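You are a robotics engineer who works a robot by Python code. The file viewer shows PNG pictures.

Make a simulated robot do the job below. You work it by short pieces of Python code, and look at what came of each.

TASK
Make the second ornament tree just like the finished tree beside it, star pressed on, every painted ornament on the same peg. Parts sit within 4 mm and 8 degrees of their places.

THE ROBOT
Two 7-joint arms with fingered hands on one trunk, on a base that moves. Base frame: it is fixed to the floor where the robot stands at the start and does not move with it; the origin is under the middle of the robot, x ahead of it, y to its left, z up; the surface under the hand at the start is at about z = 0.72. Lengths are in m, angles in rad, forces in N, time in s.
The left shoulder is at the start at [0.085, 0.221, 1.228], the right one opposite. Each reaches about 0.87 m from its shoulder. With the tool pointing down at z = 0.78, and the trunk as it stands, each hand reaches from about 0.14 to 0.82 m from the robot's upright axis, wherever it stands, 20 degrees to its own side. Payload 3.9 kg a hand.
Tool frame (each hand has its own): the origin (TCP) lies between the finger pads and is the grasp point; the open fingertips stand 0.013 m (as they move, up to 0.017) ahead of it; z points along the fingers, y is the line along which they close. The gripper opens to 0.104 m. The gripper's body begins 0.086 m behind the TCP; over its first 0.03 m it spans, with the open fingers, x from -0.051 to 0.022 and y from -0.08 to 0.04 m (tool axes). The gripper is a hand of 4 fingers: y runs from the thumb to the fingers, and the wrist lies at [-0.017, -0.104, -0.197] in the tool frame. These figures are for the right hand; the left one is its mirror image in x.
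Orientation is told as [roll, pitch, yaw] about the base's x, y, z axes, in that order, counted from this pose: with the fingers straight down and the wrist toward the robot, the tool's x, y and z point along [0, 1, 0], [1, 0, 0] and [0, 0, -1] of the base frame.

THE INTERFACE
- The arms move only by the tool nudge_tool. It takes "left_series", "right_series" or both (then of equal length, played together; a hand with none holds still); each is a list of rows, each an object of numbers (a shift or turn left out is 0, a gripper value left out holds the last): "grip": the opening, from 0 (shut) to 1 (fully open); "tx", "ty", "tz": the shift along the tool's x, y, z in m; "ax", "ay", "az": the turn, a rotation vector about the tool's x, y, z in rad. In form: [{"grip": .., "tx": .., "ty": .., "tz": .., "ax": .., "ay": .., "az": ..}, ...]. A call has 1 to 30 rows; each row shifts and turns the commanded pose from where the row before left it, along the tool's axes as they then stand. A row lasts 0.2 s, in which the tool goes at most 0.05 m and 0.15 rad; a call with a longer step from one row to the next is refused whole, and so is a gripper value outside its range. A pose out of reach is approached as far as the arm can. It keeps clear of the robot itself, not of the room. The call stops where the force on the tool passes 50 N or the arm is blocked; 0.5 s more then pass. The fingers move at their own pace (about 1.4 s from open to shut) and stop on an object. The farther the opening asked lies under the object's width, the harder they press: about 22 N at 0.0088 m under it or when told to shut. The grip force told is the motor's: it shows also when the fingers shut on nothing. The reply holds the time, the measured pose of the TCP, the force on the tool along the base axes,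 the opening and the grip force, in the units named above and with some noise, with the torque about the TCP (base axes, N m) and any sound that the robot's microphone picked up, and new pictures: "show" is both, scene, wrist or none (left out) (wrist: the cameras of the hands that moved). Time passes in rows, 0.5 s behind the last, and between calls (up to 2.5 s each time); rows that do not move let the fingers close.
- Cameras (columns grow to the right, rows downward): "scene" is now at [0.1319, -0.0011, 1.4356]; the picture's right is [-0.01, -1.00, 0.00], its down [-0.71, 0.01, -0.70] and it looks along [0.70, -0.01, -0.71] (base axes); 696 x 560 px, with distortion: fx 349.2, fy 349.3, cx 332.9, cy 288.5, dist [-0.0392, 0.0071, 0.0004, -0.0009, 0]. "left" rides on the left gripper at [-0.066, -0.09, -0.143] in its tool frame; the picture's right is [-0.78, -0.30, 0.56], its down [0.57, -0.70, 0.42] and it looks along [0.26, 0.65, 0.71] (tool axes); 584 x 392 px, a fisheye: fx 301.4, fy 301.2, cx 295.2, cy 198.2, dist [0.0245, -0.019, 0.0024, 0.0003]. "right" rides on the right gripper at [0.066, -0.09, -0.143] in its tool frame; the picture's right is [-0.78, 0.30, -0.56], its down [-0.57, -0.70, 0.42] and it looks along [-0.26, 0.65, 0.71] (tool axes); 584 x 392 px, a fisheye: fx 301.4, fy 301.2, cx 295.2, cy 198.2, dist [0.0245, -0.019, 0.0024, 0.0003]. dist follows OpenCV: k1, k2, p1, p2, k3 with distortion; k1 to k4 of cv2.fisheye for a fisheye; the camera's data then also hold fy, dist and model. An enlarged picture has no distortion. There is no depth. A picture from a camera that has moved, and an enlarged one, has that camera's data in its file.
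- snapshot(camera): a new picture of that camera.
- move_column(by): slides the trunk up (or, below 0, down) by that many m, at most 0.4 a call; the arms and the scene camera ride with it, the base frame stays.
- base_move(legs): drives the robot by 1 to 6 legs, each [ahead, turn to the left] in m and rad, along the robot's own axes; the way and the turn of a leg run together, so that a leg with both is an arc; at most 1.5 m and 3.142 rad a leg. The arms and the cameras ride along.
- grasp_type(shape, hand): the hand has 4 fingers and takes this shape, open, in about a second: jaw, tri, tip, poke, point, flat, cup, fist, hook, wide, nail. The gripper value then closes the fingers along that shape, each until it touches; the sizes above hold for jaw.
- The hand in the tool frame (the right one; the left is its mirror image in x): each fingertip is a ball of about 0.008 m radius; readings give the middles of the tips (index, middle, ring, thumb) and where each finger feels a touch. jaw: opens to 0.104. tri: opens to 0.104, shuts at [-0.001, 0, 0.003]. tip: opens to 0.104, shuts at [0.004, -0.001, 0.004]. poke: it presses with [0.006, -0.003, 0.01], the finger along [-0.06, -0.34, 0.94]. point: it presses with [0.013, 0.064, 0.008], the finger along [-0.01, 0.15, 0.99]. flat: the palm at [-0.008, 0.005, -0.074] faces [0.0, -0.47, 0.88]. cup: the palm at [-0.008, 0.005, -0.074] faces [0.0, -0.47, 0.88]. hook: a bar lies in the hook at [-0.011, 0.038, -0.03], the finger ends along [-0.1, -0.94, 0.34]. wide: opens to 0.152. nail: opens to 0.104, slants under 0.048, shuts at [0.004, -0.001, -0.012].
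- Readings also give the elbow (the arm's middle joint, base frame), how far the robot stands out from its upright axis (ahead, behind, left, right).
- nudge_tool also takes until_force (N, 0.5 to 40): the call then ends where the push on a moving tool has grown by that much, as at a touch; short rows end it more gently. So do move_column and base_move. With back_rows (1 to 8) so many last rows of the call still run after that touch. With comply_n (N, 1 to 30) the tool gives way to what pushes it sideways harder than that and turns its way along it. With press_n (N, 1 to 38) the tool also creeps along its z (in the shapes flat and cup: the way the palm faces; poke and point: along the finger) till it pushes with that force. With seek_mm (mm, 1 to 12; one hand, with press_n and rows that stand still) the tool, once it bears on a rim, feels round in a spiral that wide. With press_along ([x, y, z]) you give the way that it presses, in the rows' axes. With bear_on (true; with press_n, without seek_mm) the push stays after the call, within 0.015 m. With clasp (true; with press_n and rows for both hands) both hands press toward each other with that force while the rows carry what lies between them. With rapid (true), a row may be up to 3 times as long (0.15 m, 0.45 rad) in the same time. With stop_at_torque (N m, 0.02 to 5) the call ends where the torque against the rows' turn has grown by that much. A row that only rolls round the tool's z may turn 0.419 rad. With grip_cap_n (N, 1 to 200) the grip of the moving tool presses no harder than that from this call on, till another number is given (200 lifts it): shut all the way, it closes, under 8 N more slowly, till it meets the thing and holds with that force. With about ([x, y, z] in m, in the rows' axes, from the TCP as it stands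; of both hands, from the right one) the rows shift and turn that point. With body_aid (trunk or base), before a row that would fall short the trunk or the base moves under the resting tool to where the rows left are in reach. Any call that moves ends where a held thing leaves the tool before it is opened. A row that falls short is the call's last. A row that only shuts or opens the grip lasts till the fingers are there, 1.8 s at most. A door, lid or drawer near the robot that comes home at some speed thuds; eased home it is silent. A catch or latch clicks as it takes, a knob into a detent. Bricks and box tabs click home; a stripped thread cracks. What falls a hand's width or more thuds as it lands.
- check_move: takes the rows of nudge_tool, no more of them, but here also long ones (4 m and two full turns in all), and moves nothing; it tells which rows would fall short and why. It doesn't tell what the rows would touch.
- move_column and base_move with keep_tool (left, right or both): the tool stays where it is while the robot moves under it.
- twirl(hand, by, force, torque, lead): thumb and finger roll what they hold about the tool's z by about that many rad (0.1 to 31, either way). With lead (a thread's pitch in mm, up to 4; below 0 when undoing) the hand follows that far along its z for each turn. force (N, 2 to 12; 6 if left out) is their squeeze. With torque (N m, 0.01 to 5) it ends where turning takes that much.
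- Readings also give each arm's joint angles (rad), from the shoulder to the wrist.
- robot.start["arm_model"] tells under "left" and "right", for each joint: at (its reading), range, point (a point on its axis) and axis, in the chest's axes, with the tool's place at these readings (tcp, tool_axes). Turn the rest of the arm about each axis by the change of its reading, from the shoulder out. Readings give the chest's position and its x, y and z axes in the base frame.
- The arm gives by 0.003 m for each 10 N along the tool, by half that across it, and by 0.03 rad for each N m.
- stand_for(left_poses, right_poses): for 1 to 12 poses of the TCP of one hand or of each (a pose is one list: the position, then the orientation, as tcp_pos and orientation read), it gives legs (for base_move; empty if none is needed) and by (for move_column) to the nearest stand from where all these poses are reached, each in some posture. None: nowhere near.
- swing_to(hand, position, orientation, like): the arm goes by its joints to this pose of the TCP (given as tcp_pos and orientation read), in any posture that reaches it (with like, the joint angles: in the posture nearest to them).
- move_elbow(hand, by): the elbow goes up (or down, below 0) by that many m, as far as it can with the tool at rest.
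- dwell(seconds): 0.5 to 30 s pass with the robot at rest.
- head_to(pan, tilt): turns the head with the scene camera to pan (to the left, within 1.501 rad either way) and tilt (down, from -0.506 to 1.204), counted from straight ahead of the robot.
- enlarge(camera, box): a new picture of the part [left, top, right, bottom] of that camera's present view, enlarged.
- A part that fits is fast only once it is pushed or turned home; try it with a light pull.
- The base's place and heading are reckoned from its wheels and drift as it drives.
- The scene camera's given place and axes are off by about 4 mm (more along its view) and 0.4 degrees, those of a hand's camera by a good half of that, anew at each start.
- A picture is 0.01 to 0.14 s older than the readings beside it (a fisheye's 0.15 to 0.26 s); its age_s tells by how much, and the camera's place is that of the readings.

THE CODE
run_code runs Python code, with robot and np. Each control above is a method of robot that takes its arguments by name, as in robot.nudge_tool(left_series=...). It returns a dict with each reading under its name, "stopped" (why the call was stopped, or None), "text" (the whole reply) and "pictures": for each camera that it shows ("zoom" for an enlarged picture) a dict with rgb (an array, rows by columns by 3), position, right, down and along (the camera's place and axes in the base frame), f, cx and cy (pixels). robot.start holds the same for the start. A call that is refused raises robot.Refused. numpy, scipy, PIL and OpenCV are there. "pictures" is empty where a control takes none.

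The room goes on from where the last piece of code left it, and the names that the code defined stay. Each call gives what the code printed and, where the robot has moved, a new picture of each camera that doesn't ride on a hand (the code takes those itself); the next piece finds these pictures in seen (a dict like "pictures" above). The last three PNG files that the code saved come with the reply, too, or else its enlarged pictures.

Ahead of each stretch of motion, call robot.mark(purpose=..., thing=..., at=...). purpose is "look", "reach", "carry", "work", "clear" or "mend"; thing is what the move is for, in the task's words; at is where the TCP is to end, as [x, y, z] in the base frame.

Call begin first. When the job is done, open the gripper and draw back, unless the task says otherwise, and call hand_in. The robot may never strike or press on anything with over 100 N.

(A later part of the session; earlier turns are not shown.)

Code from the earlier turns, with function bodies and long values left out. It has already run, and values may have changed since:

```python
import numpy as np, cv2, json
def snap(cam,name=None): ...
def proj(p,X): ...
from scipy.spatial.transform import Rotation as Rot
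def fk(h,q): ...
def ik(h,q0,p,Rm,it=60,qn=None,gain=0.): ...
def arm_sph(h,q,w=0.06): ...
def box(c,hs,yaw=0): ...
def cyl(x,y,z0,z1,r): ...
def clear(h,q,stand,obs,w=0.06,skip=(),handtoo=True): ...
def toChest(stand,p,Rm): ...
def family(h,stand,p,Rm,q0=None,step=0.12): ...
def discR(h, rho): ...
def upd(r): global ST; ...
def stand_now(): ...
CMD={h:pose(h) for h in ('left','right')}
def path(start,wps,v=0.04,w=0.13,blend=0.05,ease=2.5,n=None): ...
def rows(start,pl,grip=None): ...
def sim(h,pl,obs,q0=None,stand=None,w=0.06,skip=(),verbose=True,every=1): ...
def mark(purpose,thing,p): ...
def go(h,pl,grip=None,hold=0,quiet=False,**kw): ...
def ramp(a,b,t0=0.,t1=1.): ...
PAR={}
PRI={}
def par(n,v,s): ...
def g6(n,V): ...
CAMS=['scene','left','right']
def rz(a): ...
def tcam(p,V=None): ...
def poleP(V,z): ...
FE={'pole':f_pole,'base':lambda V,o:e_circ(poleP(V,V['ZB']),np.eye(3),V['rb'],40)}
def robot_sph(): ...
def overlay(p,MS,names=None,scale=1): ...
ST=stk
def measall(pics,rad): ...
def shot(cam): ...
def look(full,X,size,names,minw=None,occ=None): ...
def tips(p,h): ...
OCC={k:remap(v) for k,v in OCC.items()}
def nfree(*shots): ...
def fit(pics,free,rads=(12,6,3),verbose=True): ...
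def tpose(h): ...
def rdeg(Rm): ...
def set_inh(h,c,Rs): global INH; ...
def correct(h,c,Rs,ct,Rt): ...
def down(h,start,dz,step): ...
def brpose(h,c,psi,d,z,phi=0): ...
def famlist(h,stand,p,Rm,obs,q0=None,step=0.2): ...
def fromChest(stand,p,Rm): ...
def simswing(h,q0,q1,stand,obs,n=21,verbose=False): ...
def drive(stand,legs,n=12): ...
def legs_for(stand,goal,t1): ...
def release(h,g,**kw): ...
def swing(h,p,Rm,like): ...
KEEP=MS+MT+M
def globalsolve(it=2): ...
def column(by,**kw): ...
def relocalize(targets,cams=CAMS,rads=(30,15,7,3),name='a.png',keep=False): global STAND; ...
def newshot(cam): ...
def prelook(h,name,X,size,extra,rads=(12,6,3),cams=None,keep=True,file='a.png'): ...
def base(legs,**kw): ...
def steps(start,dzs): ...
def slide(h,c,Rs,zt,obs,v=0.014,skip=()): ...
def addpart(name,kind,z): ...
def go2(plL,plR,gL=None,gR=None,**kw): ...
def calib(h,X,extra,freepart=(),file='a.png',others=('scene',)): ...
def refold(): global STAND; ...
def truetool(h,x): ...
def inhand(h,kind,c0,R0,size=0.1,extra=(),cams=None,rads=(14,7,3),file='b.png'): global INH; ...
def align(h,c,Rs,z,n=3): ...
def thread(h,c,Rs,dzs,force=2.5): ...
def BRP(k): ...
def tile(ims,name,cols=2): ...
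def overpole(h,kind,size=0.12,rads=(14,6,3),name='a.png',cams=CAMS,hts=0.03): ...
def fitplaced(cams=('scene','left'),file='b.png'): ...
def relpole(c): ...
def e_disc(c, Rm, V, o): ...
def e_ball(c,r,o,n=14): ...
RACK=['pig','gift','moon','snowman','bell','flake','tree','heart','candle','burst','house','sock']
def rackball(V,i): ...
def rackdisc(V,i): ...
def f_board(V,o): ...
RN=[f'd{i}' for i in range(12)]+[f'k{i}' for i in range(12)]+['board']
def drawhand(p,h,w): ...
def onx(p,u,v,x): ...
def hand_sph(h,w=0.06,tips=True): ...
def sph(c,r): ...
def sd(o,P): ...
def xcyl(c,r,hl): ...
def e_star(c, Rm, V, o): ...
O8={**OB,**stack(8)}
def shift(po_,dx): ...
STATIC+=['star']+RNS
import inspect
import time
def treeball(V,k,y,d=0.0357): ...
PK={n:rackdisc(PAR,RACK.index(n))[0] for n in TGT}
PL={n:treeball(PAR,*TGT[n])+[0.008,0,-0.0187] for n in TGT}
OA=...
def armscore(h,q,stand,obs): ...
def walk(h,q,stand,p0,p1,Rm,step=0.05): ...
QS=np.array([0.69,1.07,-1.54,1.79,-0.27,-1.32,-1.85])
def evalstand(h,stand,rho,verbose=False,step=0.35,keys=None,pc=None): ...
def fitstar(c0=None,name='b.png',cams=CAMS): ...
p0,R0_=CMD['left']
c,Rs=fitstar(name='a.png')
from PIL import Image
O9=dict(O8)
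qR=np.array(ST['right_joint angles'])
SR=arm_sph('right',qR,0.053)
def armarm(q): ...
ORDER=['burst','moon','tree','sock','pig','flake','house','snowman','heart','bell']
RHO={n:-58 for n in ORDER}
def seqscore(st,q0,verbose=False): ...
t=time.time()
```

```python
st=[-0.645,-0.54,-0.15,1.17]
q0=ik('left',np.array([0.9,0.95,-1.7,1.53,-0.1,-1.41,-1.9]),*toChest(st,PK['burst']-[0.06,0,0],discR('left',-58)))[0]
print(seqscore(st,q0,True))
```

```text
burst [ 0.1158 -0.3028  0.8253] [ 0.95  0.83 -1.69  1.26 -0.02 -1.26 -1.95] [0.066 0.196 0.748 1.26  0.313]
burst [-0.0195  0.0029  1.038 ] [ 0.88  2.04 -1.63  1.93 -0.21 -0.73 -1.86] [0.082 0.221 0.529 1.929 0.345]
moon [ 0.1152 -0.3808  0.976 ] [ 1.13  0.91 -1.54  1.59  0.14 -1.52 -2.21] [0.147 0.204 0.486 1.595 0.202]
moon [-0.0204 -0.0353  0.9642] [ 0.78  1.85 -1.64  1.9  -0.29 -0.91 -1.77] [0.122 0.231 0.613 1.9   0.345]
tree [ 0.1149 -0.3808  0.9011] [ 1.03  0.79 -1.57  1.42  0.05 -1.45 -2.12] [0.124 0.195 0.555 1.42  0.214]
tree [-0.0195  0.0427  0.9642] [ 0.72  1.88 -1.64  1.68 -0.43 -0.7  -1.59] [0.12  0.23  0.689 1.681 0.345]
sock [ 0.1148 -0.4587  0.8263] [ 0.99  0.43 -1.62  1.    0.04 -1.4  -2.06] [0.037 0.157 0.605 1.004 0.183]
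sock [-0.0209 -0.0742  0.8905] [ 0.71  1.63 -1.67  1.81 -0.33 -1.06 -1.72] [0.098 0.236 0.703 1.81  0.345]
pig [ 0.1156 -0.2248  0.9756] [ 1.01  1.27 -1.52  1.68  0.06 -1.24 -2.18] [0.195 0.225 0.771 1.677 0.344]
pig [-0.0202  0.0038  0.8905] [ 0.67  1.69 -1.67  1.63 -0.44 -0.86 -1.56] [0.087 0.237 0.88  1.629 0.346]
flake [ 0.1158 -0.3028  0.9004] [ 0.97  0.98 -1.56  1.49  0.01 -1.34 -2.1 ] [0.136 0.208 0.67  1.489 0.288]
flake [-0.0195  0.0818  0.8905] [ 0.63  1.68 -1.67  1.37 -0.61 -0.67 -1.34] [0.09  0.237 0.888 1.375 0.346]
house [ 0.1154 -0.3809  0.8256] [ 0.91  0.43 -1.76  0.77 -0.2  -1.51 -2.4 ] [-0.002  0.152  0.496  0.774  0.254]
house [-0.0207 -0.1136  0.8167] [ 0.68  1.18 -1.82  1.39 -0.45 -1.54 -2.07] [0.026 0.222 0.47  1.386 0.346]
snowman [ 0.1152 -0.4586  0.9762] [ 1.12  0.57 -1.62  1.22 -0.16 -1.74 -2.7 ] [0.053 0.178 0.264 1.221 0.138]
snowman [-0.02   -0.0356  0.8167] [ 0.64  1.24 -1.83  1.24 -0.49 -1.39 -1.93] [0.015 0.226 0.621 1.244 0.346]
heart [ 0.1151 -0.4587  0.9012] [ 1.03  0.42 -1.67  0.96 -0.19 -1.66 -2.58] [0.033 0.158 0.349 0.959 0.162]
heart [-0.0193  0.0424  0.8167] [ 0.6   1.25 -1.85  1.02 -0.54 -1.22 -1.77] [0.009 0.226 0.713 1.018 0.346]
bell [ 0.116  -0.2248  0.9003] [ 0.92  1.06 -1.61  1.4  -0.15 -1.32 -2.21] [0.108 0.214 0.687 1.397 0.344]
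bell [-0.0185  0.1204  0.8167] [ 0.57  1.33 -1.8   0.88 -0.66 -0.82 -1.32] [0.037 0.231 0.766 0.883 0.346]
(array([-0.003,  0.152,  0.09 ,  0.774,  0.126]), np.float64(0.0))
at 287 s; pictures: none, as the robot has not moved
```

```python
RHO={n:55 for n in ORDER}; RHO.update(house=72,snowman=75,heart=75,bell=-45)
st=[-0.62,-0.44,-0.15,1.17]
for q in family('left',st,PK['burst']-[0.06,0,0],discR('left',55),q0=np.array([0.9,0.95,-1.7,1.53,0.3,-1.0,-0.6]),step=0.5): print(np.round(q,2),np.round(armscore('left',q,st,OA),3))
q0=ik('left',np.array([0.9,0.95,-1.5,1.53,0.3,-1.0,-0.6]),*toChest(st,PK['burst']-[0.06,0,0],discR('left',55)))[0]
print(seqscore(st,q0,True))
```

```text
[ 1.5   1.   -2.47  1.56 -1.02 -0.8   0.98] [0.046 0.203 0.099]
[ 1.27  1.13 -2.13  1.56 -1.14 -0.65  0.84] [0.046 0.215 0.439]
[ 1.    1.19 -1.77  1.56 -1.22 -0.5   0.73] [0.046 0.221 0.799]
[ 0.73  1.19 -1.4   1.55 -1.29 -0.37  0.61] [0.046 0.222 0.959]
[ 0.47  1.11 -1.06  1.54 -1.33 -0.22  0.46] [0.046 0.216 0.969]
[ 0.32  1.01 -0.84  1.54 -1.29 -0.12  0.25] [0.046 0.207 0.974]
[ 0.23  0.94 -0.74  1.55 -1.08 -0.09 -0.06] [0.046 0.198 0.963]
[ 0.19  0.88 -0.7   1.58 -0.77 -0.11 -0.44] [0.046 0.191 0.929]
[ 0.14  0.83 -0.67  1.63 -0.45 -0.14 -0.81] [0.046 0.184 0.881]
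[ 0.1   0.76 -0.61  1.69 -0.15 -0.19 -1.19] [0.046 0.175 0.826]
[ 0.06  0.67 -0.52  1.74  0.13 -0.26 -1.57] [0.046 0.16  0.773]
[ 0.02  0.54 -0.4   1.78  0.38 -0.36 -1.94] [0.046 0.137 0.73 ]
[-0.02  0.35 -0.24  1.81  0.55 -0.49 -2.3 ] [0.046 0.089 0.702]
[-0.02  0.1  -0.05  1.82  0.62 -0.66 -2.62] [0.046 0.021 0.381]
[ 0.03 -0.18  0.16  1.82  0.61 -0.84 -2.9 ] [ 0.046 -0.048  0.098]
burst [ 0.1158 -0.3028  0.8253] [ 0.33  0.77 -0.63  1.3  -1.15  0.08 -0.08] [0.079 0.174 1.167 1.303 0.338]
burst [-0.0195  0.0029  1.038 ] [-0.55  1.17  0.47  1.66 -0.8   0.7  -0.15] [0.078 0.218 0.6   1.663 0.347]
moon [ 0.1152 -0.3808  0.976 ] [ 1.    1.16 -1.38  1.75 -0.26 -0.4  -0.29] [0.169 0.22  0.765 1.748 0.226]
moon [-0.0204 -0.0353  0.9642] [ 0.09  2.04 -0.77  1.74 -2.28 -0.59  1.94] [0.106 0.219 0.529 1.737 0.347]
tree [ 0.1149 -0.3808  0.9011] [ 0.84  1.03 -1.32  1.56 -0.58 -0.34 -0.11] [0.155 0.211 0.951 1.563 0.245]
tree [-0.0195  0.0427  0.9642] [ 0.06  1.99 -0.78  1.51 -2.44 -0.76  2.11] [0.091 0.223 0.421 1.51  0.347]
sock [ 0.1148 -0.4587  0.8263] [ 0.42  0.34 -0.38  1.26 -2.51  0.32  0.89] [0.08  0.102 0.349 1.258 0.218]
sock [-0.0209 -0.0742  0.8905] [-0.11  1.75 -0.52  1.71 -2.39 -0.44  1.82] [0.114 0.238 0.472 1.715 0.347]
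pig [ 0.1156 -0.2248  0.9756] [ 1.21  1.51 -1.51  1.65 -2.4  -0.04  2.02] [0.062 0.228 0.462 1.651 0.343]
pig [-0.0202  0.0038  0.8905] [-0.36  1.69 -0.22  1.54 -2.74 -0.56  2.13] [0.109 0.239 0.124 1.541 0.347]
flake [ 0.1158 -0.3028  0.9004] [ 0.74  1.19 -0.97  1.58 -2.57  0.15  1.86] [0.118 0.222 0.295 1.579 0.307]
flake [-0.0195  0.0818  0.8905] [-0.21  1.65 -0.37  1.28 -2.84 -0.77  2.24] [0.047 0.241 0.02  1.283 0.347]
house [ 0.1154 -0.3809  0.8256] [ 0.52  0.78 -0.73  1.34 -2.81 -0.03  1.93] [0.044 0.178 0.053 1.341 0.279]
house [-0.0207 -0.1136  0.8167] [-0.15  1.32 -0.39  1.57 -2.8  -0.51  2.11] [0.035 0.234 0.066 1.571 0.347]
snowman [ 0.1152 -0.4586  0.9762] [ 0.63  0.74 -0.59  1.59 -2.64  0.34  1.81] [0.189 0.176 0.226 1.587 0.173]
snowman [-0.02   -0.0356  0.8167] [-0.14  1.34 -0.4   1.35 -2.84 -0.74  2.26] [0.029 0.236 0.02  1.353 0.347]
heart [ 0.1151 -0.4587  0.9012] [ 0.57  0.65 -0.63  1.46 -2.75  0.19  1.82] [0.114 0.162 0.116 1.456 0.192]
heart [-0.0193  0.0424  0.8167] [-0.01  1.36 -0.54  1.06 -2.84 -0.97  2.33] [0.03  0.237 0.02  1.063 0.347]
bell [ 0.116  -0.2248  0.9003] [ 1.19  1.04 -1.51  1.58 -2.84  1.29  1.  ] [0.148 0.212 0.02  1.582 0.264]
bell [-0.0185  0.1204  0.8167] [ 1.48  1.27 -2.55  1.61 -2.84  0.9   1.97] [0.031 0.215 0.02  1.613 0.341]
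(array([0.029, 0.072, 0.02 , 1.063, 0.132]), np.float64(0.1617))
at 287 s; pictures: none, as the robot has not moved
```

```python
p0,R0_=CMD['left']
mark('clear','star',p0+[0,0,0.105])
pl=path(CMD['left'],[(p0+[0,0,0.105],R0_)],v=0.028,ease=2.5); sim('left',pl,O9,skip=('star','pole'),w=0.04)
go('left',pl)
r=upd(robot.grasp_type(shape='tri',hand='left')); print(ST['left_fingertips'])
c,Rs=fitstar(name='a.png')
P_,R_=tpose('left'); HP=(P_,R_); sh=[shot(c_) for c_ in ('scene','right')]
HPICS=[look(x,P_+R_@[0.01,0.01,-0.03],0.16,[]) for x in sh]; tile([tips(p,'left') for p in HPICS],'b.png')
GOAL=[-0.645,-0.54,-0.15,1.17]
st=stand_now(); d=np.array(GOAL[:2])-st[:2]; hd=np.arctan2(d[1],d[0]); legs=[[0,hd-st[2]],[np.linalg.norm(d),0],[0,GOAL[2]-hd]]; print(legs)
qL=np.array(ST['left_joint angles']); qR=np.array(ST['right_joint angles'])
print(min(clear('left',qL,s,O9,0.1) for s in drive(st,legs)),min(clear('right',qR,s,O9) for s in drive(st,legs)))
```

```text
rows 7 worst (0.053, 'b3', 30, 0) limit margin 0.23 err 0.0000 self 0.204 q [ 1.95  1.41 -2.02  2.29  1.02 -0.91  1.49]
left p [0.0089 0.0014 1.2094] dp mm [ 1.1 -1.3 -2.1] dR deg [-0.06  0.06 -0.06] F [-0.2  0.4 -0.2] w 0.0416 grip 0.0 q [1.951, 1.401, -2.037, 2.281, 1.007, -0.902, 1.503]
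[[-0.0123, 0.0581, 0.0036], [0.0118, 0.059, 0.003], [0.0296, -0.0078, -0.0508], [0.0, -0.0601, 0.001]]
fit med 0.34 n 2814
star [0.0077 0.0027 1.0671] [-0.3   0.17 -1.36] gap to branch top mm 1.51
[[0, np.float64(-1.8041729873578922)], [np.float64(0.3917261376006117), 0], [0, np.float64(1.6598845282727592)]]
(0.065, 'star', 39) (0.253, 'rack', 33)
at 293 s; pictures: scene, a.png, b.png
```

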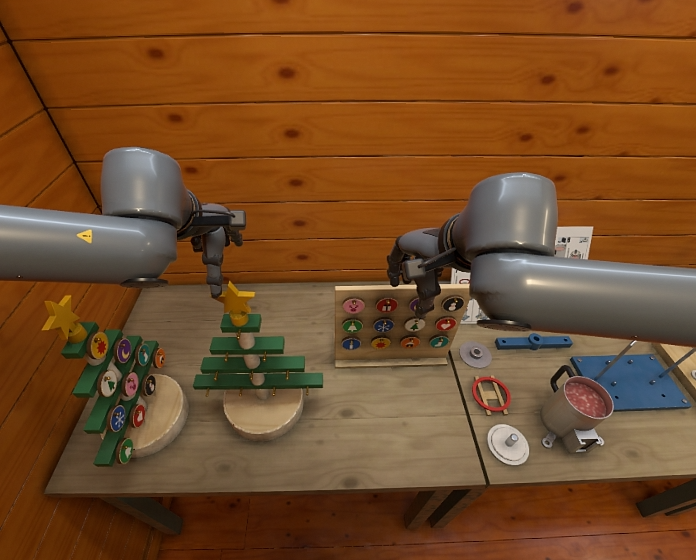

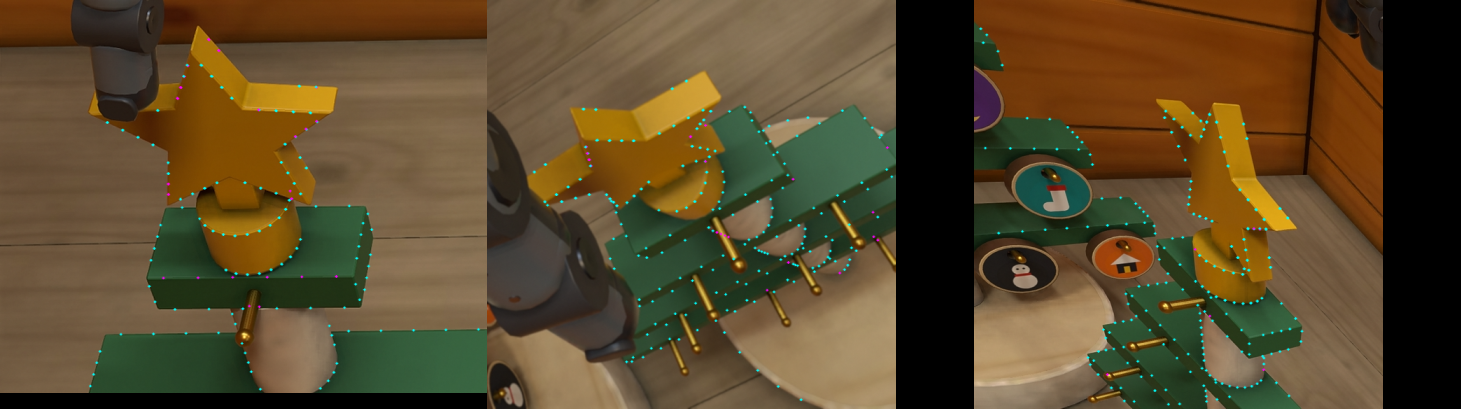

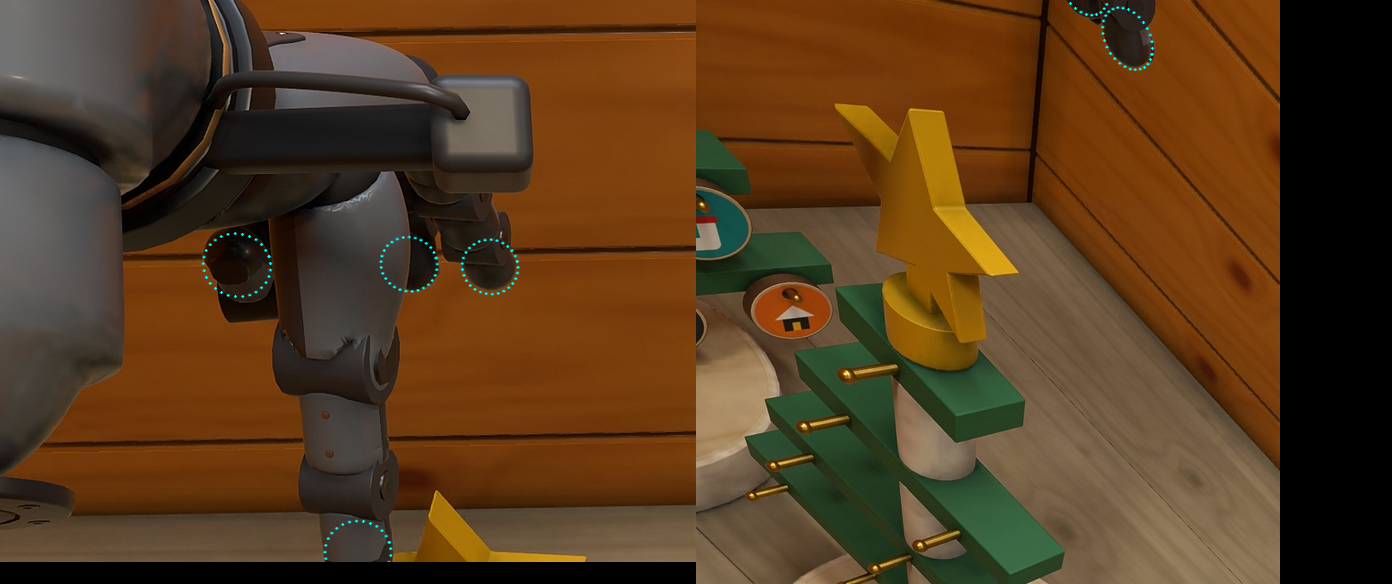

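```python
mark('reach','burst ornament',PK['burst'])
r=base([legs[0]])
```

```text
left p [-0.541  -0.7445  1.2096] dp mm [0. 0. 0.] dR deg [0. 0. 0.] F [ 0.1 -1.  -1. ] w 0.097 grip 0.0 q [1.95, 1.405, -2.035, 2.283, 1.005, -0.904, 1.501]
right p [-0.8008 -0.5975  1.2068] dp mm [0. 0. 0.] dR deg [0. 0. 0.] F [ 0.  -0.8  0.4] w 0.0528 grip 0.1 q [1.084, 1.443, -1.08, 2.494, 0.97, -1.166, 1.19]
[-0.5519 -0.1599 -1.8372  1.3746]
at 298 s; pictures: scene
```

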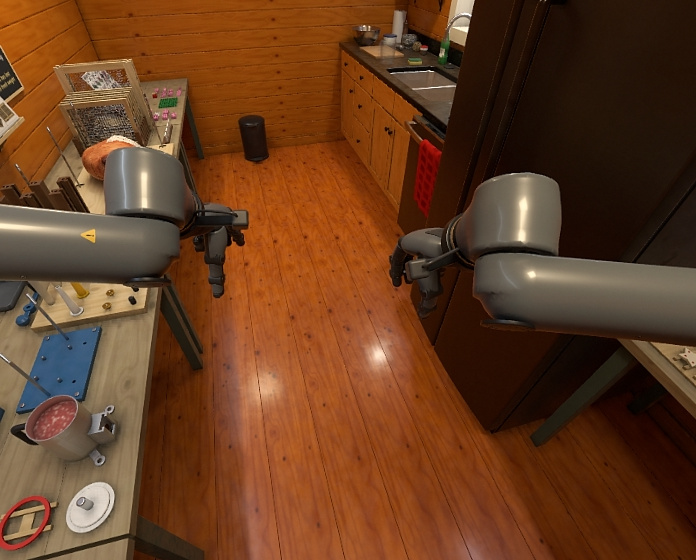

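```python
s=shot('scene'); q=tcam(s)
def ray(p,u_,v_):
    K=np.array([[349.2,0,332.9],[0,349.3,288.5],[0,0,1]]); x=cv2.undistortPoints(np.array([[[u_,v_]]],float),K,np.array([-0.0392,0.0071,0.0004,-0.0009,0]))[0,0]
    return x[0]*np.array(p['right'])+x[1]*np.array(p['down'])+np.array(p['along'])
def onz(u_,v_,z=0):
    d=ray(q,u_,v_); return np.array(q['position'])+d*(z-q['position'][2])/d[2]
for uv in ((492,432),(435,347),(560,412),(535,445),(400,235),(215,330),(200,368)): print(uv,onz(*uv))
print('side table',onz(618,340,0.75),onz(696,412,0.75))
S=robot_sph(); print('arm min ex',(S[:,0]-S[:,3]).min(),S[(S[:,0]-S[:,3]).argmin()]); print(ST['stands out'])
z=robot.enlarge(camera='scene',box=[380,0,696,480])['pictures']['zoom']; tile([z['rgb']],'a.png',1)
```

```text
(492, 432) [-1.4636 -0.689   0.    ]
(435, 347) [-1.4326 -1.1869  0.    ]
(560, 412) [-1.8341 -0.6752  0.    ]
(535, 445) [-1.6161 -0.5805  0.    ]
(400, 235) [-1.6595 -2.1683  0.    ]
(215, 330) [-0.2834 -1.6453  0.    ]
(200, 368) [-0.1938 -1.4122  0.    ]
side table [-1.5751 -0.6248  0.75  ] [-1.5868 -0.3856  0.75  ]
arm min ex -1.1191931782851923 [-1.0732 -0.2463  1.3775  0.046 ]
[0.638, 0.241, 0.515, 0.542]
at 300 s; pictures: a.png
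```

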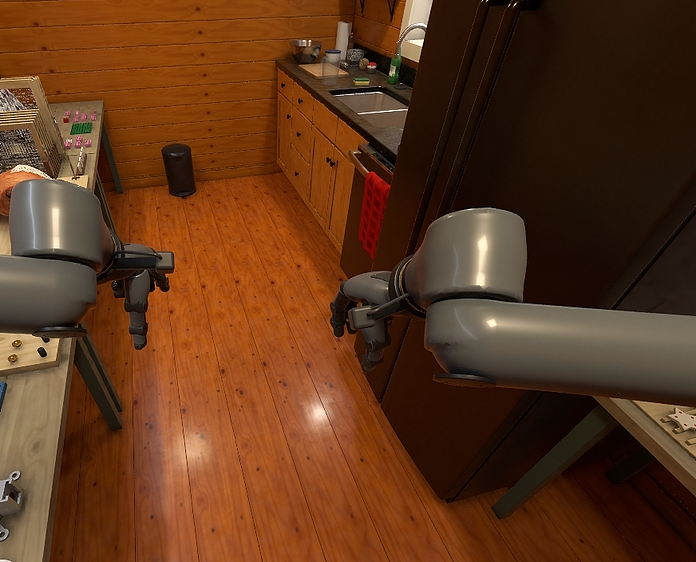

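```python
r=base([[0.391,0.05],[0,1.615]])
print(r['text'].split('\n')[-3:])
st=stand_now(); qL=np.array(ST['left_joint angles']); qR=np.array(ST['right_joint angles'])
for z in (1.3,1.2,1.17): print(clear('left',qL,st[:3]+[z],O9,0.1),clear('right',qR,st[:3]+[z],O9))
```

```text
left p [-0.0675 -0.4521  1.2087] dp mm [0. 0. 0.] dR deg [0. 0. 0.] F [ 0.4  0.6 -0.5] w 0.097 grip 0.0 q [1.946, 1.405, -2.033, 2.283, 1.004, -0.904, 1.501]
right p [-0.181  -0.7303  1.207 ] dp mm [0. 0. 0.] dR deg [0. 0. 0.] F [-0.2 -0.6  0.3] w 0.0528 grip 0.1 q [1.084, 1.443, -1.079, 2.492, 0.974, -1.168, 1.187]
[-0.6454 -0.5364 -0.1406  1.3736]
['chest position: [-0.1262, -0.1805, 1.3736]', 'chest axes: [[0.9229, -0.385, -0.0002], [0.385, 0.9229, -0.0006], [0.0004, 0.0005, 1.0]]', 'head pan, tilt: [-0.014, 0.796]']
(0.173, 'rack', 36) (0.247, 'pot', 33)
(0.108, 'k3', 33) (0.147, 'pot', 33)
(0.099, 'k3', 33) (0.117, 'pot', 33)
at 308 s; pictures: scene
```

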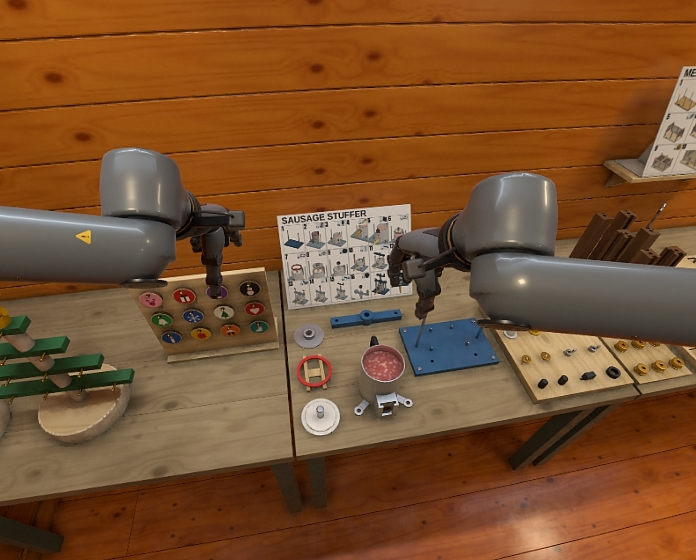

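```python
s=shot('scene'); q=tcam(s); print('rod foot',onz(417,345,0.735),onz(478,337,0.735),'pot',onz(383,363,0.86))
r=column(-0.2)
r=upd(robot.head_to(pan=0.7,tilt=0.6)); print(ST['head pan, tilt'])
print([k for k in RN]); 
TG4=[(poleP(PAR,0.9),0.45),((-0.02,0.3,0.9),0.4),((0.115,-0.34,0.9),0.36)]
s=shot('scene'); tile([look(s,*t_,[])['rgb'] for t_ in TG4[::2]],'b.png')
```

```text
rod foot [ 0.0359 -0.8988  0.735 ] [ 0.0335 -1.0906  0.735 ] pot [-0.0819 -0.7514  0.86  ]
left p [-0.0681 -0.4527  1.0092] dp mm [-0.6 -0.7  0.5] dR deg [ 0.1  -0.07  0.06] F [ 0.1 -0.3  0.3] w 0.097 grip 0.1 q [1.946, 1.403, -2.037, 2.281, 1.0, -0.902, 1.504]
right p [-0.1795 -0.7311  1.0088] dp mm [ 1.4 -0.8  1.8] dR deg [0. 0. 0.] F [-0.3 -0.2  0.5] w 0.0528 grip 0.1 q [1.087, 1.447, -1.086, 2.494, 0.972, -1.162, 1.19]
[0.698, 0.6]
['d0', 'd1', 'd2', 'd3', 'd4', 'd5', 'd6', 'd7', 'd8', 'd9', 'd10', 'd11', 'k0', 'k1', 'k2', 'k3', 'k4', 'k5', 'k6', 'k7', 'k8', 'k9', 'k10', 'k11', 'board']
at 314 s; pictures: scene, b.png
```

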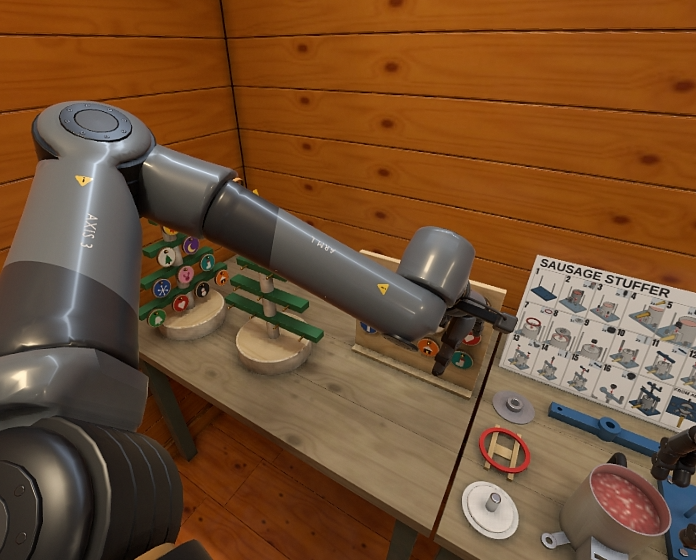

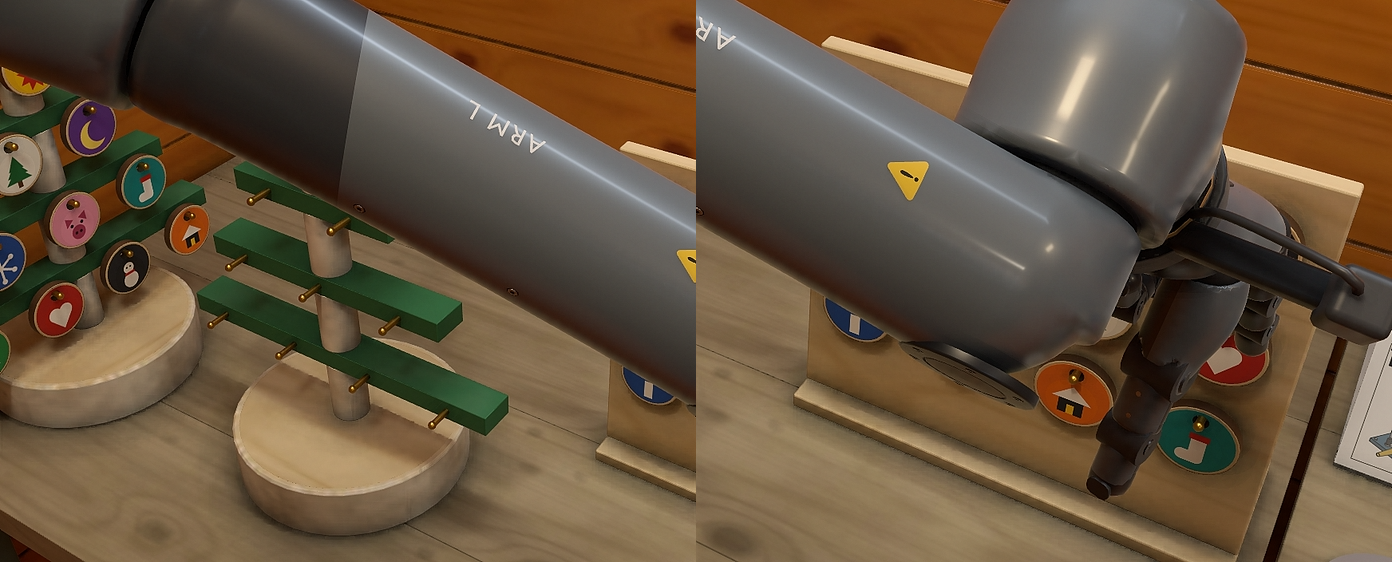

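```python
STATIC+= [n for n in RN if n not in STATIC]
print(list(OCC.keys())); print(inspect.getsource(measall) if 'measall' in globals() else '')
pics,M=relocalize(TG4,rads=(40,25,12,6,3),name='a.png')
```

```text
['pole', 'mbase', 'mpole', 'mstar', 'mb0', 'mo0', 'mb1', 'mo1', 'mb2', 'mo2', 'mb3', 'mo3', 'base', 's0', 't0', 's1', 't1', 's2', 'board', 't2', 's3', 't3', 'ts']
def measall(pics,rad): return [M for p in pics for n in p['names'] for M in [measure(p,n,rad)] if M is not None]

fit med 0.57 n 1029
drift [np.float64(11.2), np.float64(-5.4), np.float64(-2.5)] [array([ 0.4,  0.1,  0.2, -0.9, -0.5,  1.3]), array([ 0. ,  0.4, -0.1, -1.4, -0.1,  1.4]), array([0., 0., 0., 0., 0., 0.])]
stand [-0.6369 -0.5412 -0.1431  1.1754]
at 317 s; pictures: a.png
```

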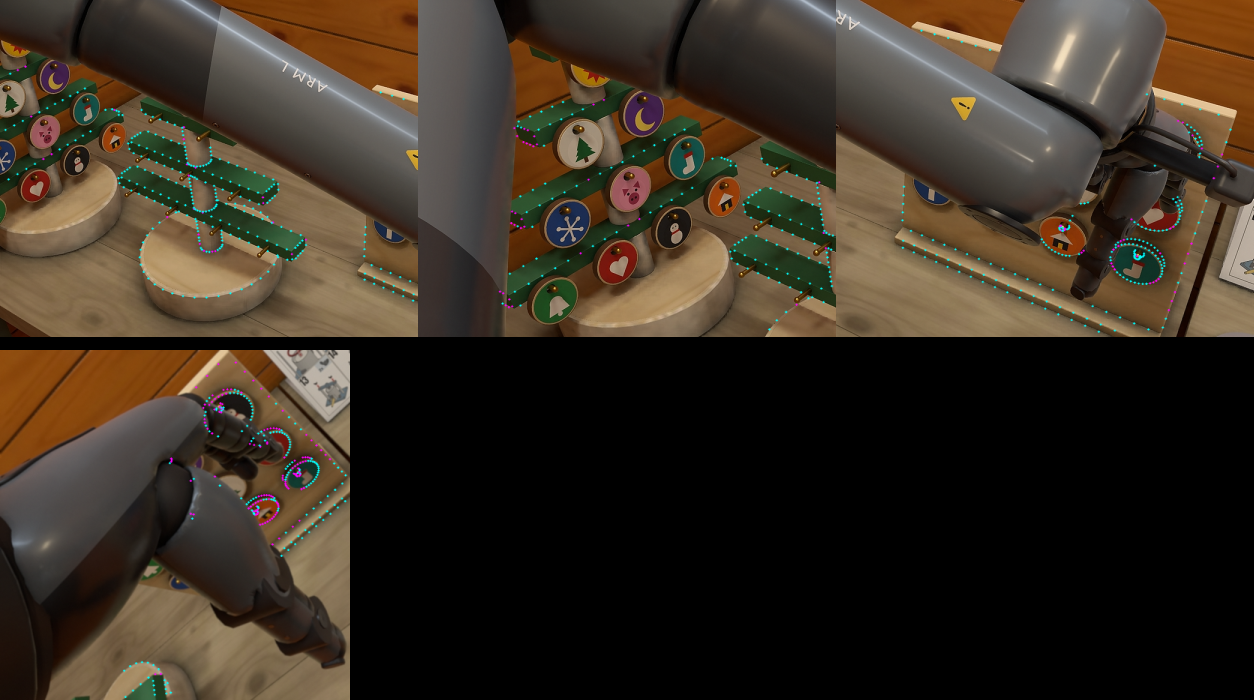

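```python
RHO={n:-58 for n in ORDER}; RHO.update(house=-86,snowman=-92,heart=-92,bell=-62)
TILT={n:2.6 for n in ORDER}; TILT.update(house=5,snowman=5,heart=5)
def gR(n,Rd=np.eye(3)): return Rd@discR('left',RHO[n])@Rot.from_euler('y',np.radians(TILT[n])).as_matrix()
DEP=0.0018
def grasp_pose(n,back=0.):
    c,Rd=rackdisc(PAR,RACK.index(n)); Rm=gR(n,rz(PAR['ka'])); bx=boardx(c[1])
    return np.array([bx-0.0115-DEP-back,c[1],c[2]])+Rm[:,1]*0.0009,Rm
print({k:round(float(v),4) for k,v in PAR.items() if k.startswith(('k','bd','bo','rd','td','oh','rh','rb')) })
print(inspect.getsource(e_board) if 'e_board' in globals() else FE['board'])
for i in range(12): print(RACK[i],[round(float(PAR[f'd{i}{k}'])*1000,1) for k in 'xyz'],[round(float(np.degrees(PAR[f'd{i}{k}'])),1) for k in 'arp'])
```

```text
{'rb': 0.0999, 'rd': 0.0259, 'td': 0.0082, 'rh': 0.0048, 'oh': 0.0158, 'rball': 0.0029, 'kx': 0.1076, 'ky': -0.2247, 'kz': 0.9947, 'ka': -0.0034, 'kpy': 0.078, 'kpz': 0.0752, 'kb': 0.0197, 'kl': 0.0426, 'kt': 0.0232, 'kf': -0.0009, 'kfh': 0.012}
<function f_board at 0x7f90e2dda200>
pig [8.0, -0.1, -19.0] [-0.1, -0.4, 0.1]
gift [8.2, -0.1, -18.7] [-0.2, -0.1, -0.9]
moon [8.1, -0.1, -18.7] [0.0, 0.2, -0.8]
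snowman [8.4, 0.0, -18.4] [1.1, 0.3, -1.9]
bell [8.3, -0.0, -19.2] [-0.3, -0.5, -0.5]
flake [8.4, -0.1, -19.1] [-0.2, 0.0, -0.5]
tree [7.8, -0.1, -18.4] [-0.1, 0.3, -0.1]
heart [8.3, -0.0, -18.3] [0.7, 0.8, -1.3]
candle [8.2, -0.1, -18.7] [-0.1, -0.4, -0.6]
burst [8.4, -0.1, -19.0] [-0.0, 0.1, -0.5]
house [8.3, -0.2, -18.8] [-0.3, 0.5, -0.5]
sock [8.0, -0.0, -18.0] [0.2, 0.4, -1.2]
at 317 s; pictures: none, as the robot has not moved
```

```python
def boardx(y): return PAR['kx']+PAR['kb']-np.sin(PAR['ka'])*(y-PAR['ky'])
st=stand_now(); qL=np.array(ST['left_joint angles'])
g=grasp_pose('burst'); print(g[0])
for bk_,dz in ((0.035,0),(0.08,0.03),(0.12,0.06)):
    p=g[0]+[-bk_,0,dz]
    q1=ik('left',np.array([1.0,0.95,-1.78,1.53,-0.05,-1.41,-1.87]),*toChest(st,p,g[1]))[0]; print(np.round(q1,2))
    simswing('left',qL,q1,st,O9,n=11,verbose=(bk_==0.035))
```

```text
[ 0.1137 -0.3021  0.8249]
[ 0.98  0.93 -1.8   1.48 -0.01 -1.33 -1.9 ]
0.0 [-0.058  -0.4577  1.0091] (0.091, 'k3', 33)
0.1 [-0.0319 -0.4251  0.9871] (0.066, 'k3', 33)
0.2 [-0.0063 -0.3929  0.9689] (0.045, 'k2', 36)
0.3 [ 0.0179 -0.3634  0.9543] (0.03, 'd2', 36)
0.4 [ 0.0398 -0.3387  0.9423] (0.014, 'k6', 36)
0.5 [ 0.0587 -0.3201  0.9313] (0.004, 'k6', 36)
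0.6 [ 0.0735 -0.308   0.919 ] (0.01, 'd6', 36)
0.7 [ 0.0835 -0.3019  0.9034] (0.013, 'k9', 33)
0.8 [ 0.0881 -0.3003  0.883 ] (0.017, 'd9', 36)
0.9 [ 0.0866 -0.3011  0.8568] (0.03, 'd9', 36)
1.0 [ 0.0787 -0.3021  0.8249] (0.036, 'table', 35)
swing worst (0.004, 'k6', 36, np.float64(0.5)) self 0.204
[ 0.98  1.07 -1.79  1.74 -0.04 -1.46 -1.91]
swing worst (0.033, 'k6', 36, np.float64(0.5)) self 0.204
[ 0.98  1.18 -1.79  1.95 -0.06 -1.56 -1.92]
swing worst (0.06, 'k6', 36, np.float64(0.4)) self 0.204
at 317 s; pictures: none, as the robot has not moved
```

```python
pre=grasp_pose('burst',0.03)
q1=ik('left',np.array([1.0,0.95,-1.78,1.53,-0.05,-1.41,-1.87]),*toChest(st,*pre))[0]
Rm_=[fromChest(st,*fk('left',qL*(1-t)+q1*t)[:2])[1] for t in (0.35,0.7)]
wps=[(np.array([-0.04,-0.38,0.96]),Rm_[0],0.1),(np.array([0.0,-0.32,0.89]),Rm_[1],0.1),(pre[0]+[-0.025,0,0.005],pre[1],0.03),pre]
pl=path(CMD['left'],wps,v=0.03,w=0.14,ease=3)
q=sim('left',pl,O9,w=0.07,verbose=2,every=2)
print(robot.check_move(left_series=rows(CMD['left'],pl))['text'])
```

```text
0 [-0.057  -0.4572  1.008 ] [ 1.95  1.4  -2.04  2.27  1.   -0.9   1.48] (0.101, 'k3', 33) 0.0
2 [-0.0547 -0.4466  1.0014] [ 1.97  1.36 -2.07  2.26  1.   -0.93  1.33] (0.098, 'k3', 33) 0.0
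4 [-0.0512 -0.4308  0.9916] [ 1.99  1.31 -2.12  2.24  0.97 -0.97  1.13] (0.093, 'k3', 36) 0.0
6 [-0.0477 -0.415   0.9817] [ 2.    1.26 -2.18  2.23  0.91 -1.    0.94] (0.09, 'k3', 36) 0.0
8 [-0.0435 -0.3997  0.9712] [ 2.    1.21 -2.24  2.23  0.83 -1.03  0.77] (0.089, 'k3', 35) 0.0
10 [-0.0383 -0.3852  0.9598] [ 2.    1.15 -2.31  2.21  0.76 -1.05  0.61] (0.091, 'k3', 35) 0.0
12 [-0.0322 -0.3714  0.9475] [ 2.    1.08 -2.39  2.19  0.7  -1.07  0.44] (0.093, 'k6', 36) 0.0
14 [-0.0253 -0.3584  0.9344] [ 1.99  0.99 -2.47  2.15  0.64 -1.08  0.29] (0.087, 'k6', 36) 0.0
16 [-0.0174 -0.3463  0.9206] [ 1.98  0.9  -2.54  2.11  0.6  -1.1   0.14] (0.088, 'k6', 36) 0.0
18 [-0.0086 -0.3354  0.9066] [ 1.89  0.87 -2.55  2.06  0.55 -1.15 -0.08] (0.086, 'k10', 36) 0.0
20 [ 0.0014 -0.326   0.8925] [ 1.81  0.85 -2.55  2.    0.5  -1.2  -0.32] (0.083, 'k10', 36) 0.0
22 [ 0.0125 -0.3184  0.8785] [ 1.73  0.83 -2.55  1.93  0.46 -1.23 -0.56] (0.086, 'k10', 36) 0.0
24 [ 0.025  -0.3125  0.8645] [ 1.66  0.8  -2.55  1.85  0.43 -1.26 -0.8 ] (0.071, 'table', 35) 0.0
26 [ 0.0385 -0.3083  0.8506] [ 1.6   0.77 -2.55  1.76  0.42 -1.28 -1.06] (0.057, 'table', 35) 0.0
28 [ 0.0543 -0.3041  0.8363] [ 1.54  0.75 -2.55  1.67  0.39 -1.28 -1.31] (0.047, 'table', 35) 0.0
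30 [ 0.079  -0.3021  0.8258] [ 1.49  0.71 -2.55  1.54  0.39 -1.23 -1.45] (0.04, 'd8', 30) 0.0
rows 32 worst (0.035, 'd8', 30, 31) limit margin 0.02 err 0.0000 self 0.173 q [ 1.49  0.7  -2.54  1.52  0.39 -1.22 -1.45]
Traceback (most recent call last):
  File "code160", line 7, in <module>
    print(robot.check_move(left_series=rows(CMD['left'],pl))['text'])
          ~~~~~~~~~~~~~~~~^^^^^^^^^^^^^^^^^^^^^^^^^^^^^^^^^^
Refused: the rows must be a list of 1 to 30 entries
at 317 s; pictures: none, as the robot has not moved
```

```python
p=g[0]+[-0.12,0,0.05]
q1=ik('left',np.array([1.0,1.15,-1.8,1.9,-0.05,-1.5,-1.9]),*toChest(st,p,g[1]))[0]; print(np.round(q1,2))
simswing('left',qL,q1,st,O9,n=21)
mark('reach','burst ornament',g[0])
swing('left',p,g[1],q1)
pl=path(CMD['left'],[(pre[0]+[-0.03,0,0.004],pre[1],0.03),pre],v=0.024,ease=2.5)
sim('left',pl,O9,w=0.07)
go('left',pl,grip=ramp(0.95,0.6,0,0.8))
print(ST['left_fingertips'])
sh=[shot(c_) for c_ in CAMS]
tile([sh[1]['rgb'],sh[2]['rgb']],'a.png')
tile([tips(look(x,g[0],0.2,[]),'left') for x in sh[:2]],'b.png')
```

```text
[ 0.99  1.16 -1.82  1.92 -0.06 -1.56 -1.9 ]
swing worst (0.057, 'k6', 36, np.float64(0.4)) self 0.204
left p [-0.0049 -0.3008  0.875 ] dp mm [1.4 1.2 0.1] dR deg [-0.26  0.12  0.03] F [-0.2 -0.  -0.6] w 0.097 grip 0.0 q [0.977, 1.162, -1.801, 1.927, -0.063, -1.555, -1.904]
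rows 7 worst (0.035, 'd8', 30, 6) limit margin 0.46 err 0.0000 self 0.205 q [ 0.99  0.93 -1.8   1.46 -0.   -1.32 -1.91]
left p [ 0.0848 -0.3016  0.8246] dp mm [ 1.1  0.5 -0.3] dR deg [-0.14  0.02  0.09] F [-0.2 -0.3  0.1] w 0.0621 grip 0.1 q [0.981, 0.927, -1.784, 1.463, -0.005, -1.319, -1.909]
[[-0.0099, 0.0396, 0.0043], [0.0116, 0.0391, 0.0041], [0.0303, -0.0063, -0.0544], [0.0006, -0.039, 0.0028]]
at 325 s; pictures: scene, a.png, b.png
```

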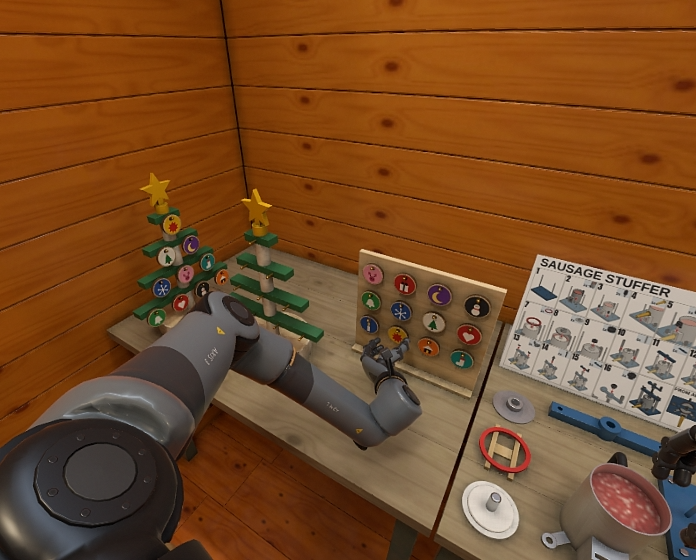

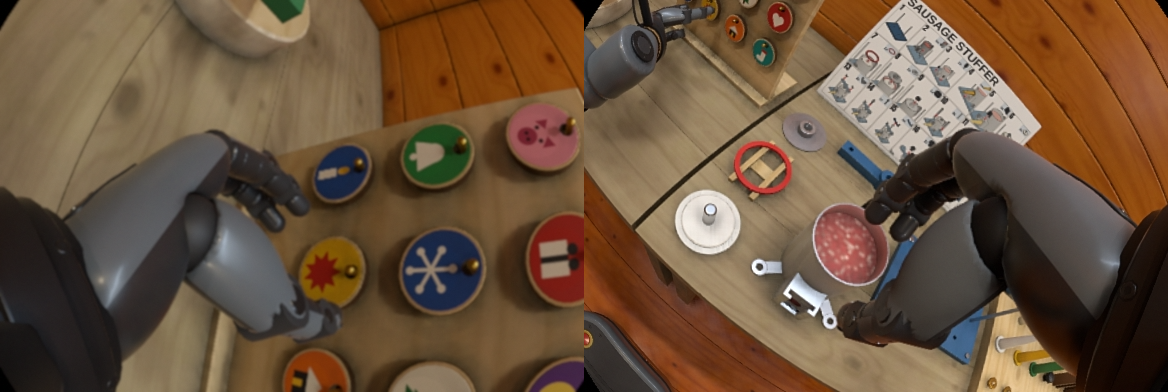

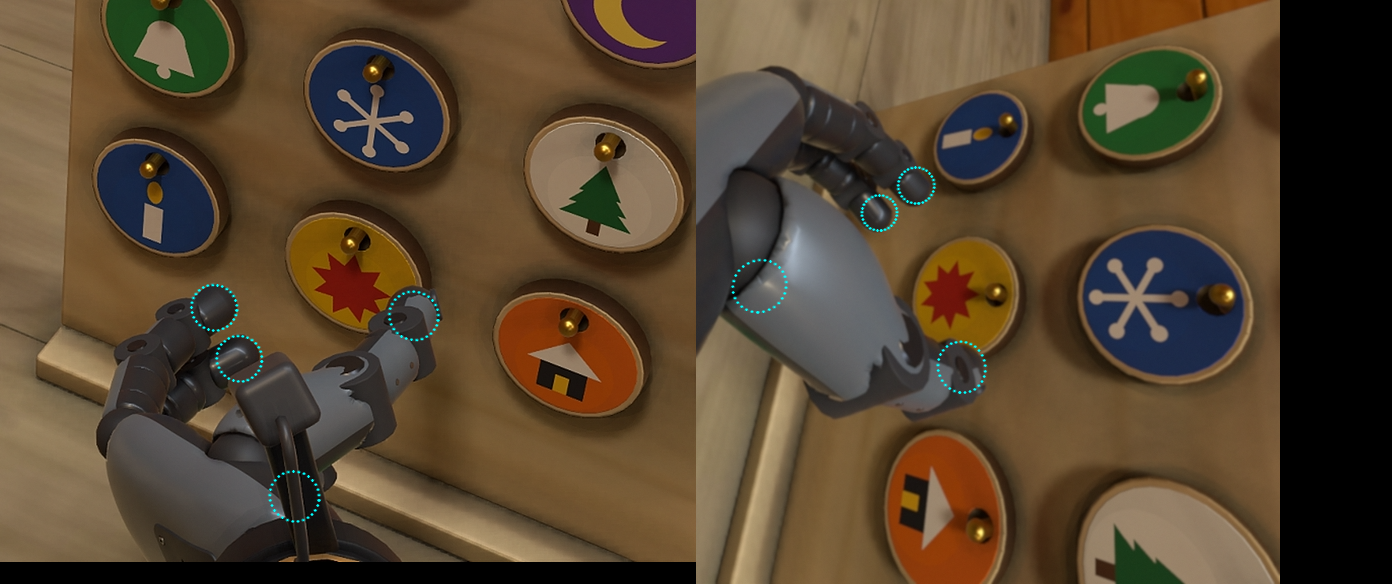

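```python
def views(sh,targets,names):
    pics=[]
    for x in sh:
        q=tcam(x); W,H=(696,560) if x['cam']=='scene' else (584,392)
        for X,sz,cs in targets:
            if x['cam'][0] not in cs or (np.array(X)-q['position'])@q['along']<0.03: continue
            uv=proj(q,X)[0]
            if -25<uv[0]<W+25 and -25<uv[1]<H+25: pics.append(look(x,X,sz,names))
    return pics
def racklook(n,free=(),rads=(12,6,3),file='a.png',keep=False):
    i=RACK.index(n); X=rackdisc(PAR,i)[0]; sh=[shot(c_) for c_ in ('left','scene','right')]
    pics=views(sh,[(X,0.12,'ls'),(X+[0,0,0.03],0.26,'lr'),((0.115,-0.34,0.88),0.42,'sr'),(poleP(PAR,0.9),0.45,'s')],STATIC)
    M,sg=fit(pics,nfree(*sh)+list(free),rads)
    print('  ',[(x['cam'],np.round(g6(f"n{x['shot']}_",PAR)*1000,1).tolist()) for x in sh])
    if keep: KEEP.extend(M)
    Pt,Rt=truetool('left',sh[0]); print('true - cmd',np.round((Pt-CMD['left'][0])*1000,1),rdeg(Rt@CMD['left'][1].T),'true - read',np.round((Pt-tpose('left')[0])*1000,1))
    if file: tile([overlay(p,M) for p in pics[:6]],file,3)
    return Pt,Rt,pics,M,sg
DALL=[f'd{i}{k}' for i in range(12) for k in 'xyzarp']
RP=['kx','ky','kz','ka','kpy','kpz','kb','kl','kt','kf']
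print({k:PRI[k] for k in RP+['d0x','d0a','td','rd','rh','oh']})
Pt,Rt,pics,M,sg=racklook('burst',RP+DALL+['td','rd','rh','oh','rball'],keep=True)
print({k:(round(float(PAR[k])*1000,2),round(float(sg[k])*1000,2)) for k in RP+['td','rd','rh','oh','rball']})
for i in range(12): print(RACK[i],[round(float(PAR[f'd{i}{k}'])*1000,1) for k in 'xyz'],[round(float(np.degrees(PAR[f'd{i}{k}'])),1) for k in 'arp'])
```

```text
{'kx': (0.1075, 0.005), 'ky': (-0.2262, 0.005), 'kz': (0.9935, 0.005), 'ka': (-0.005235987755982988, 0.02), 'kpy': (0.0778, 0.002), 'kpz': (0.0745, 0.002), 'kb': (0.0195, 0.004), 'kl': (0.042, 0.005), 'kt': (0.025, 0.005), 'kf': (0.0, 0.005), 'd0x': (0.0075, 0.002), 'd0a': (0.0, 0.03), 'td': (0.009, 0.002), 'rd': (0.026, 0.002), 'rh': (0.0051, 0.001), 'oh': (0.016, 0.002)}
fit med 0.33 n 4386
   [('left', [1.1, -0.7, 1.7, 1.9, 0.5, 1.4]), ('scene', [0.4, -0.4, -0.6, -1.3, -0.3, 0.8]), ('right', [1.1, -0.1, -0.2, 0.2, 0.8, 1.1])]
true - cmd [ 2.6  2.3 -0.3] [-0.01  0.04  0.12] true - read [ 1.5  1.8 -0. ]
{'kx': (109.84, 0.29), 'ky': (-225.51, 0.2), 'kz': (993.67, 0.19), 'ka': (-4.45, 1.08), 'kpy': (78.09, 0.08), 'kpz': (74.84, 0.11), 'kb': (17.56, 0.23), 'kl': (42.37, 0.16), 'kt': (25.3, 0.2), 'kf': (-3.05, 0.29), 'td': (0.02, 0.07), 'rd': (25.89, 0.03), 'rh': (4.61, 0.05), 'oh': (16.46, 0.1), 'rball': (2.47, 0.05)}
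pig [7.1, 0.2, -18.1] [-0.4, -1.2, -0.2]
gift [7.9, 0.1, -18.2] [-2.8, -0.7, -0.8]
moon [7.2, 0.2, -18.0] [-0.8, -0.4, 0.4]
snowman [8.5, 0.5, -19.7] [-2.8, -1.0, -5.2]
bell [7.4, -0.0, -18.6] [-2.5, -1.6, 0.2]
flake [7.1, 0.1, -18.6] [-1.1, -0.6, 0.3]
tree [6.9, 0.2, -18.3] [-0.2, -0.2, 0.0]
heart [8.5, 0.4, -18.5] [-0.7, 0.2, -2.0]
candle [6.7, -0.3, -18.3] [-1.5, -1.1, -0.9]
burst [6.5, 0.1, -18.5] [-0.1, -0.5, 0.1]
house [7.1, 0.2, -18.9] [-0.4, -0.9, 0.1]
sock [7.8, 0.2, -18.6] [-0.8, -0.6, -2.0]
at 325 s; pictures: a.png
```

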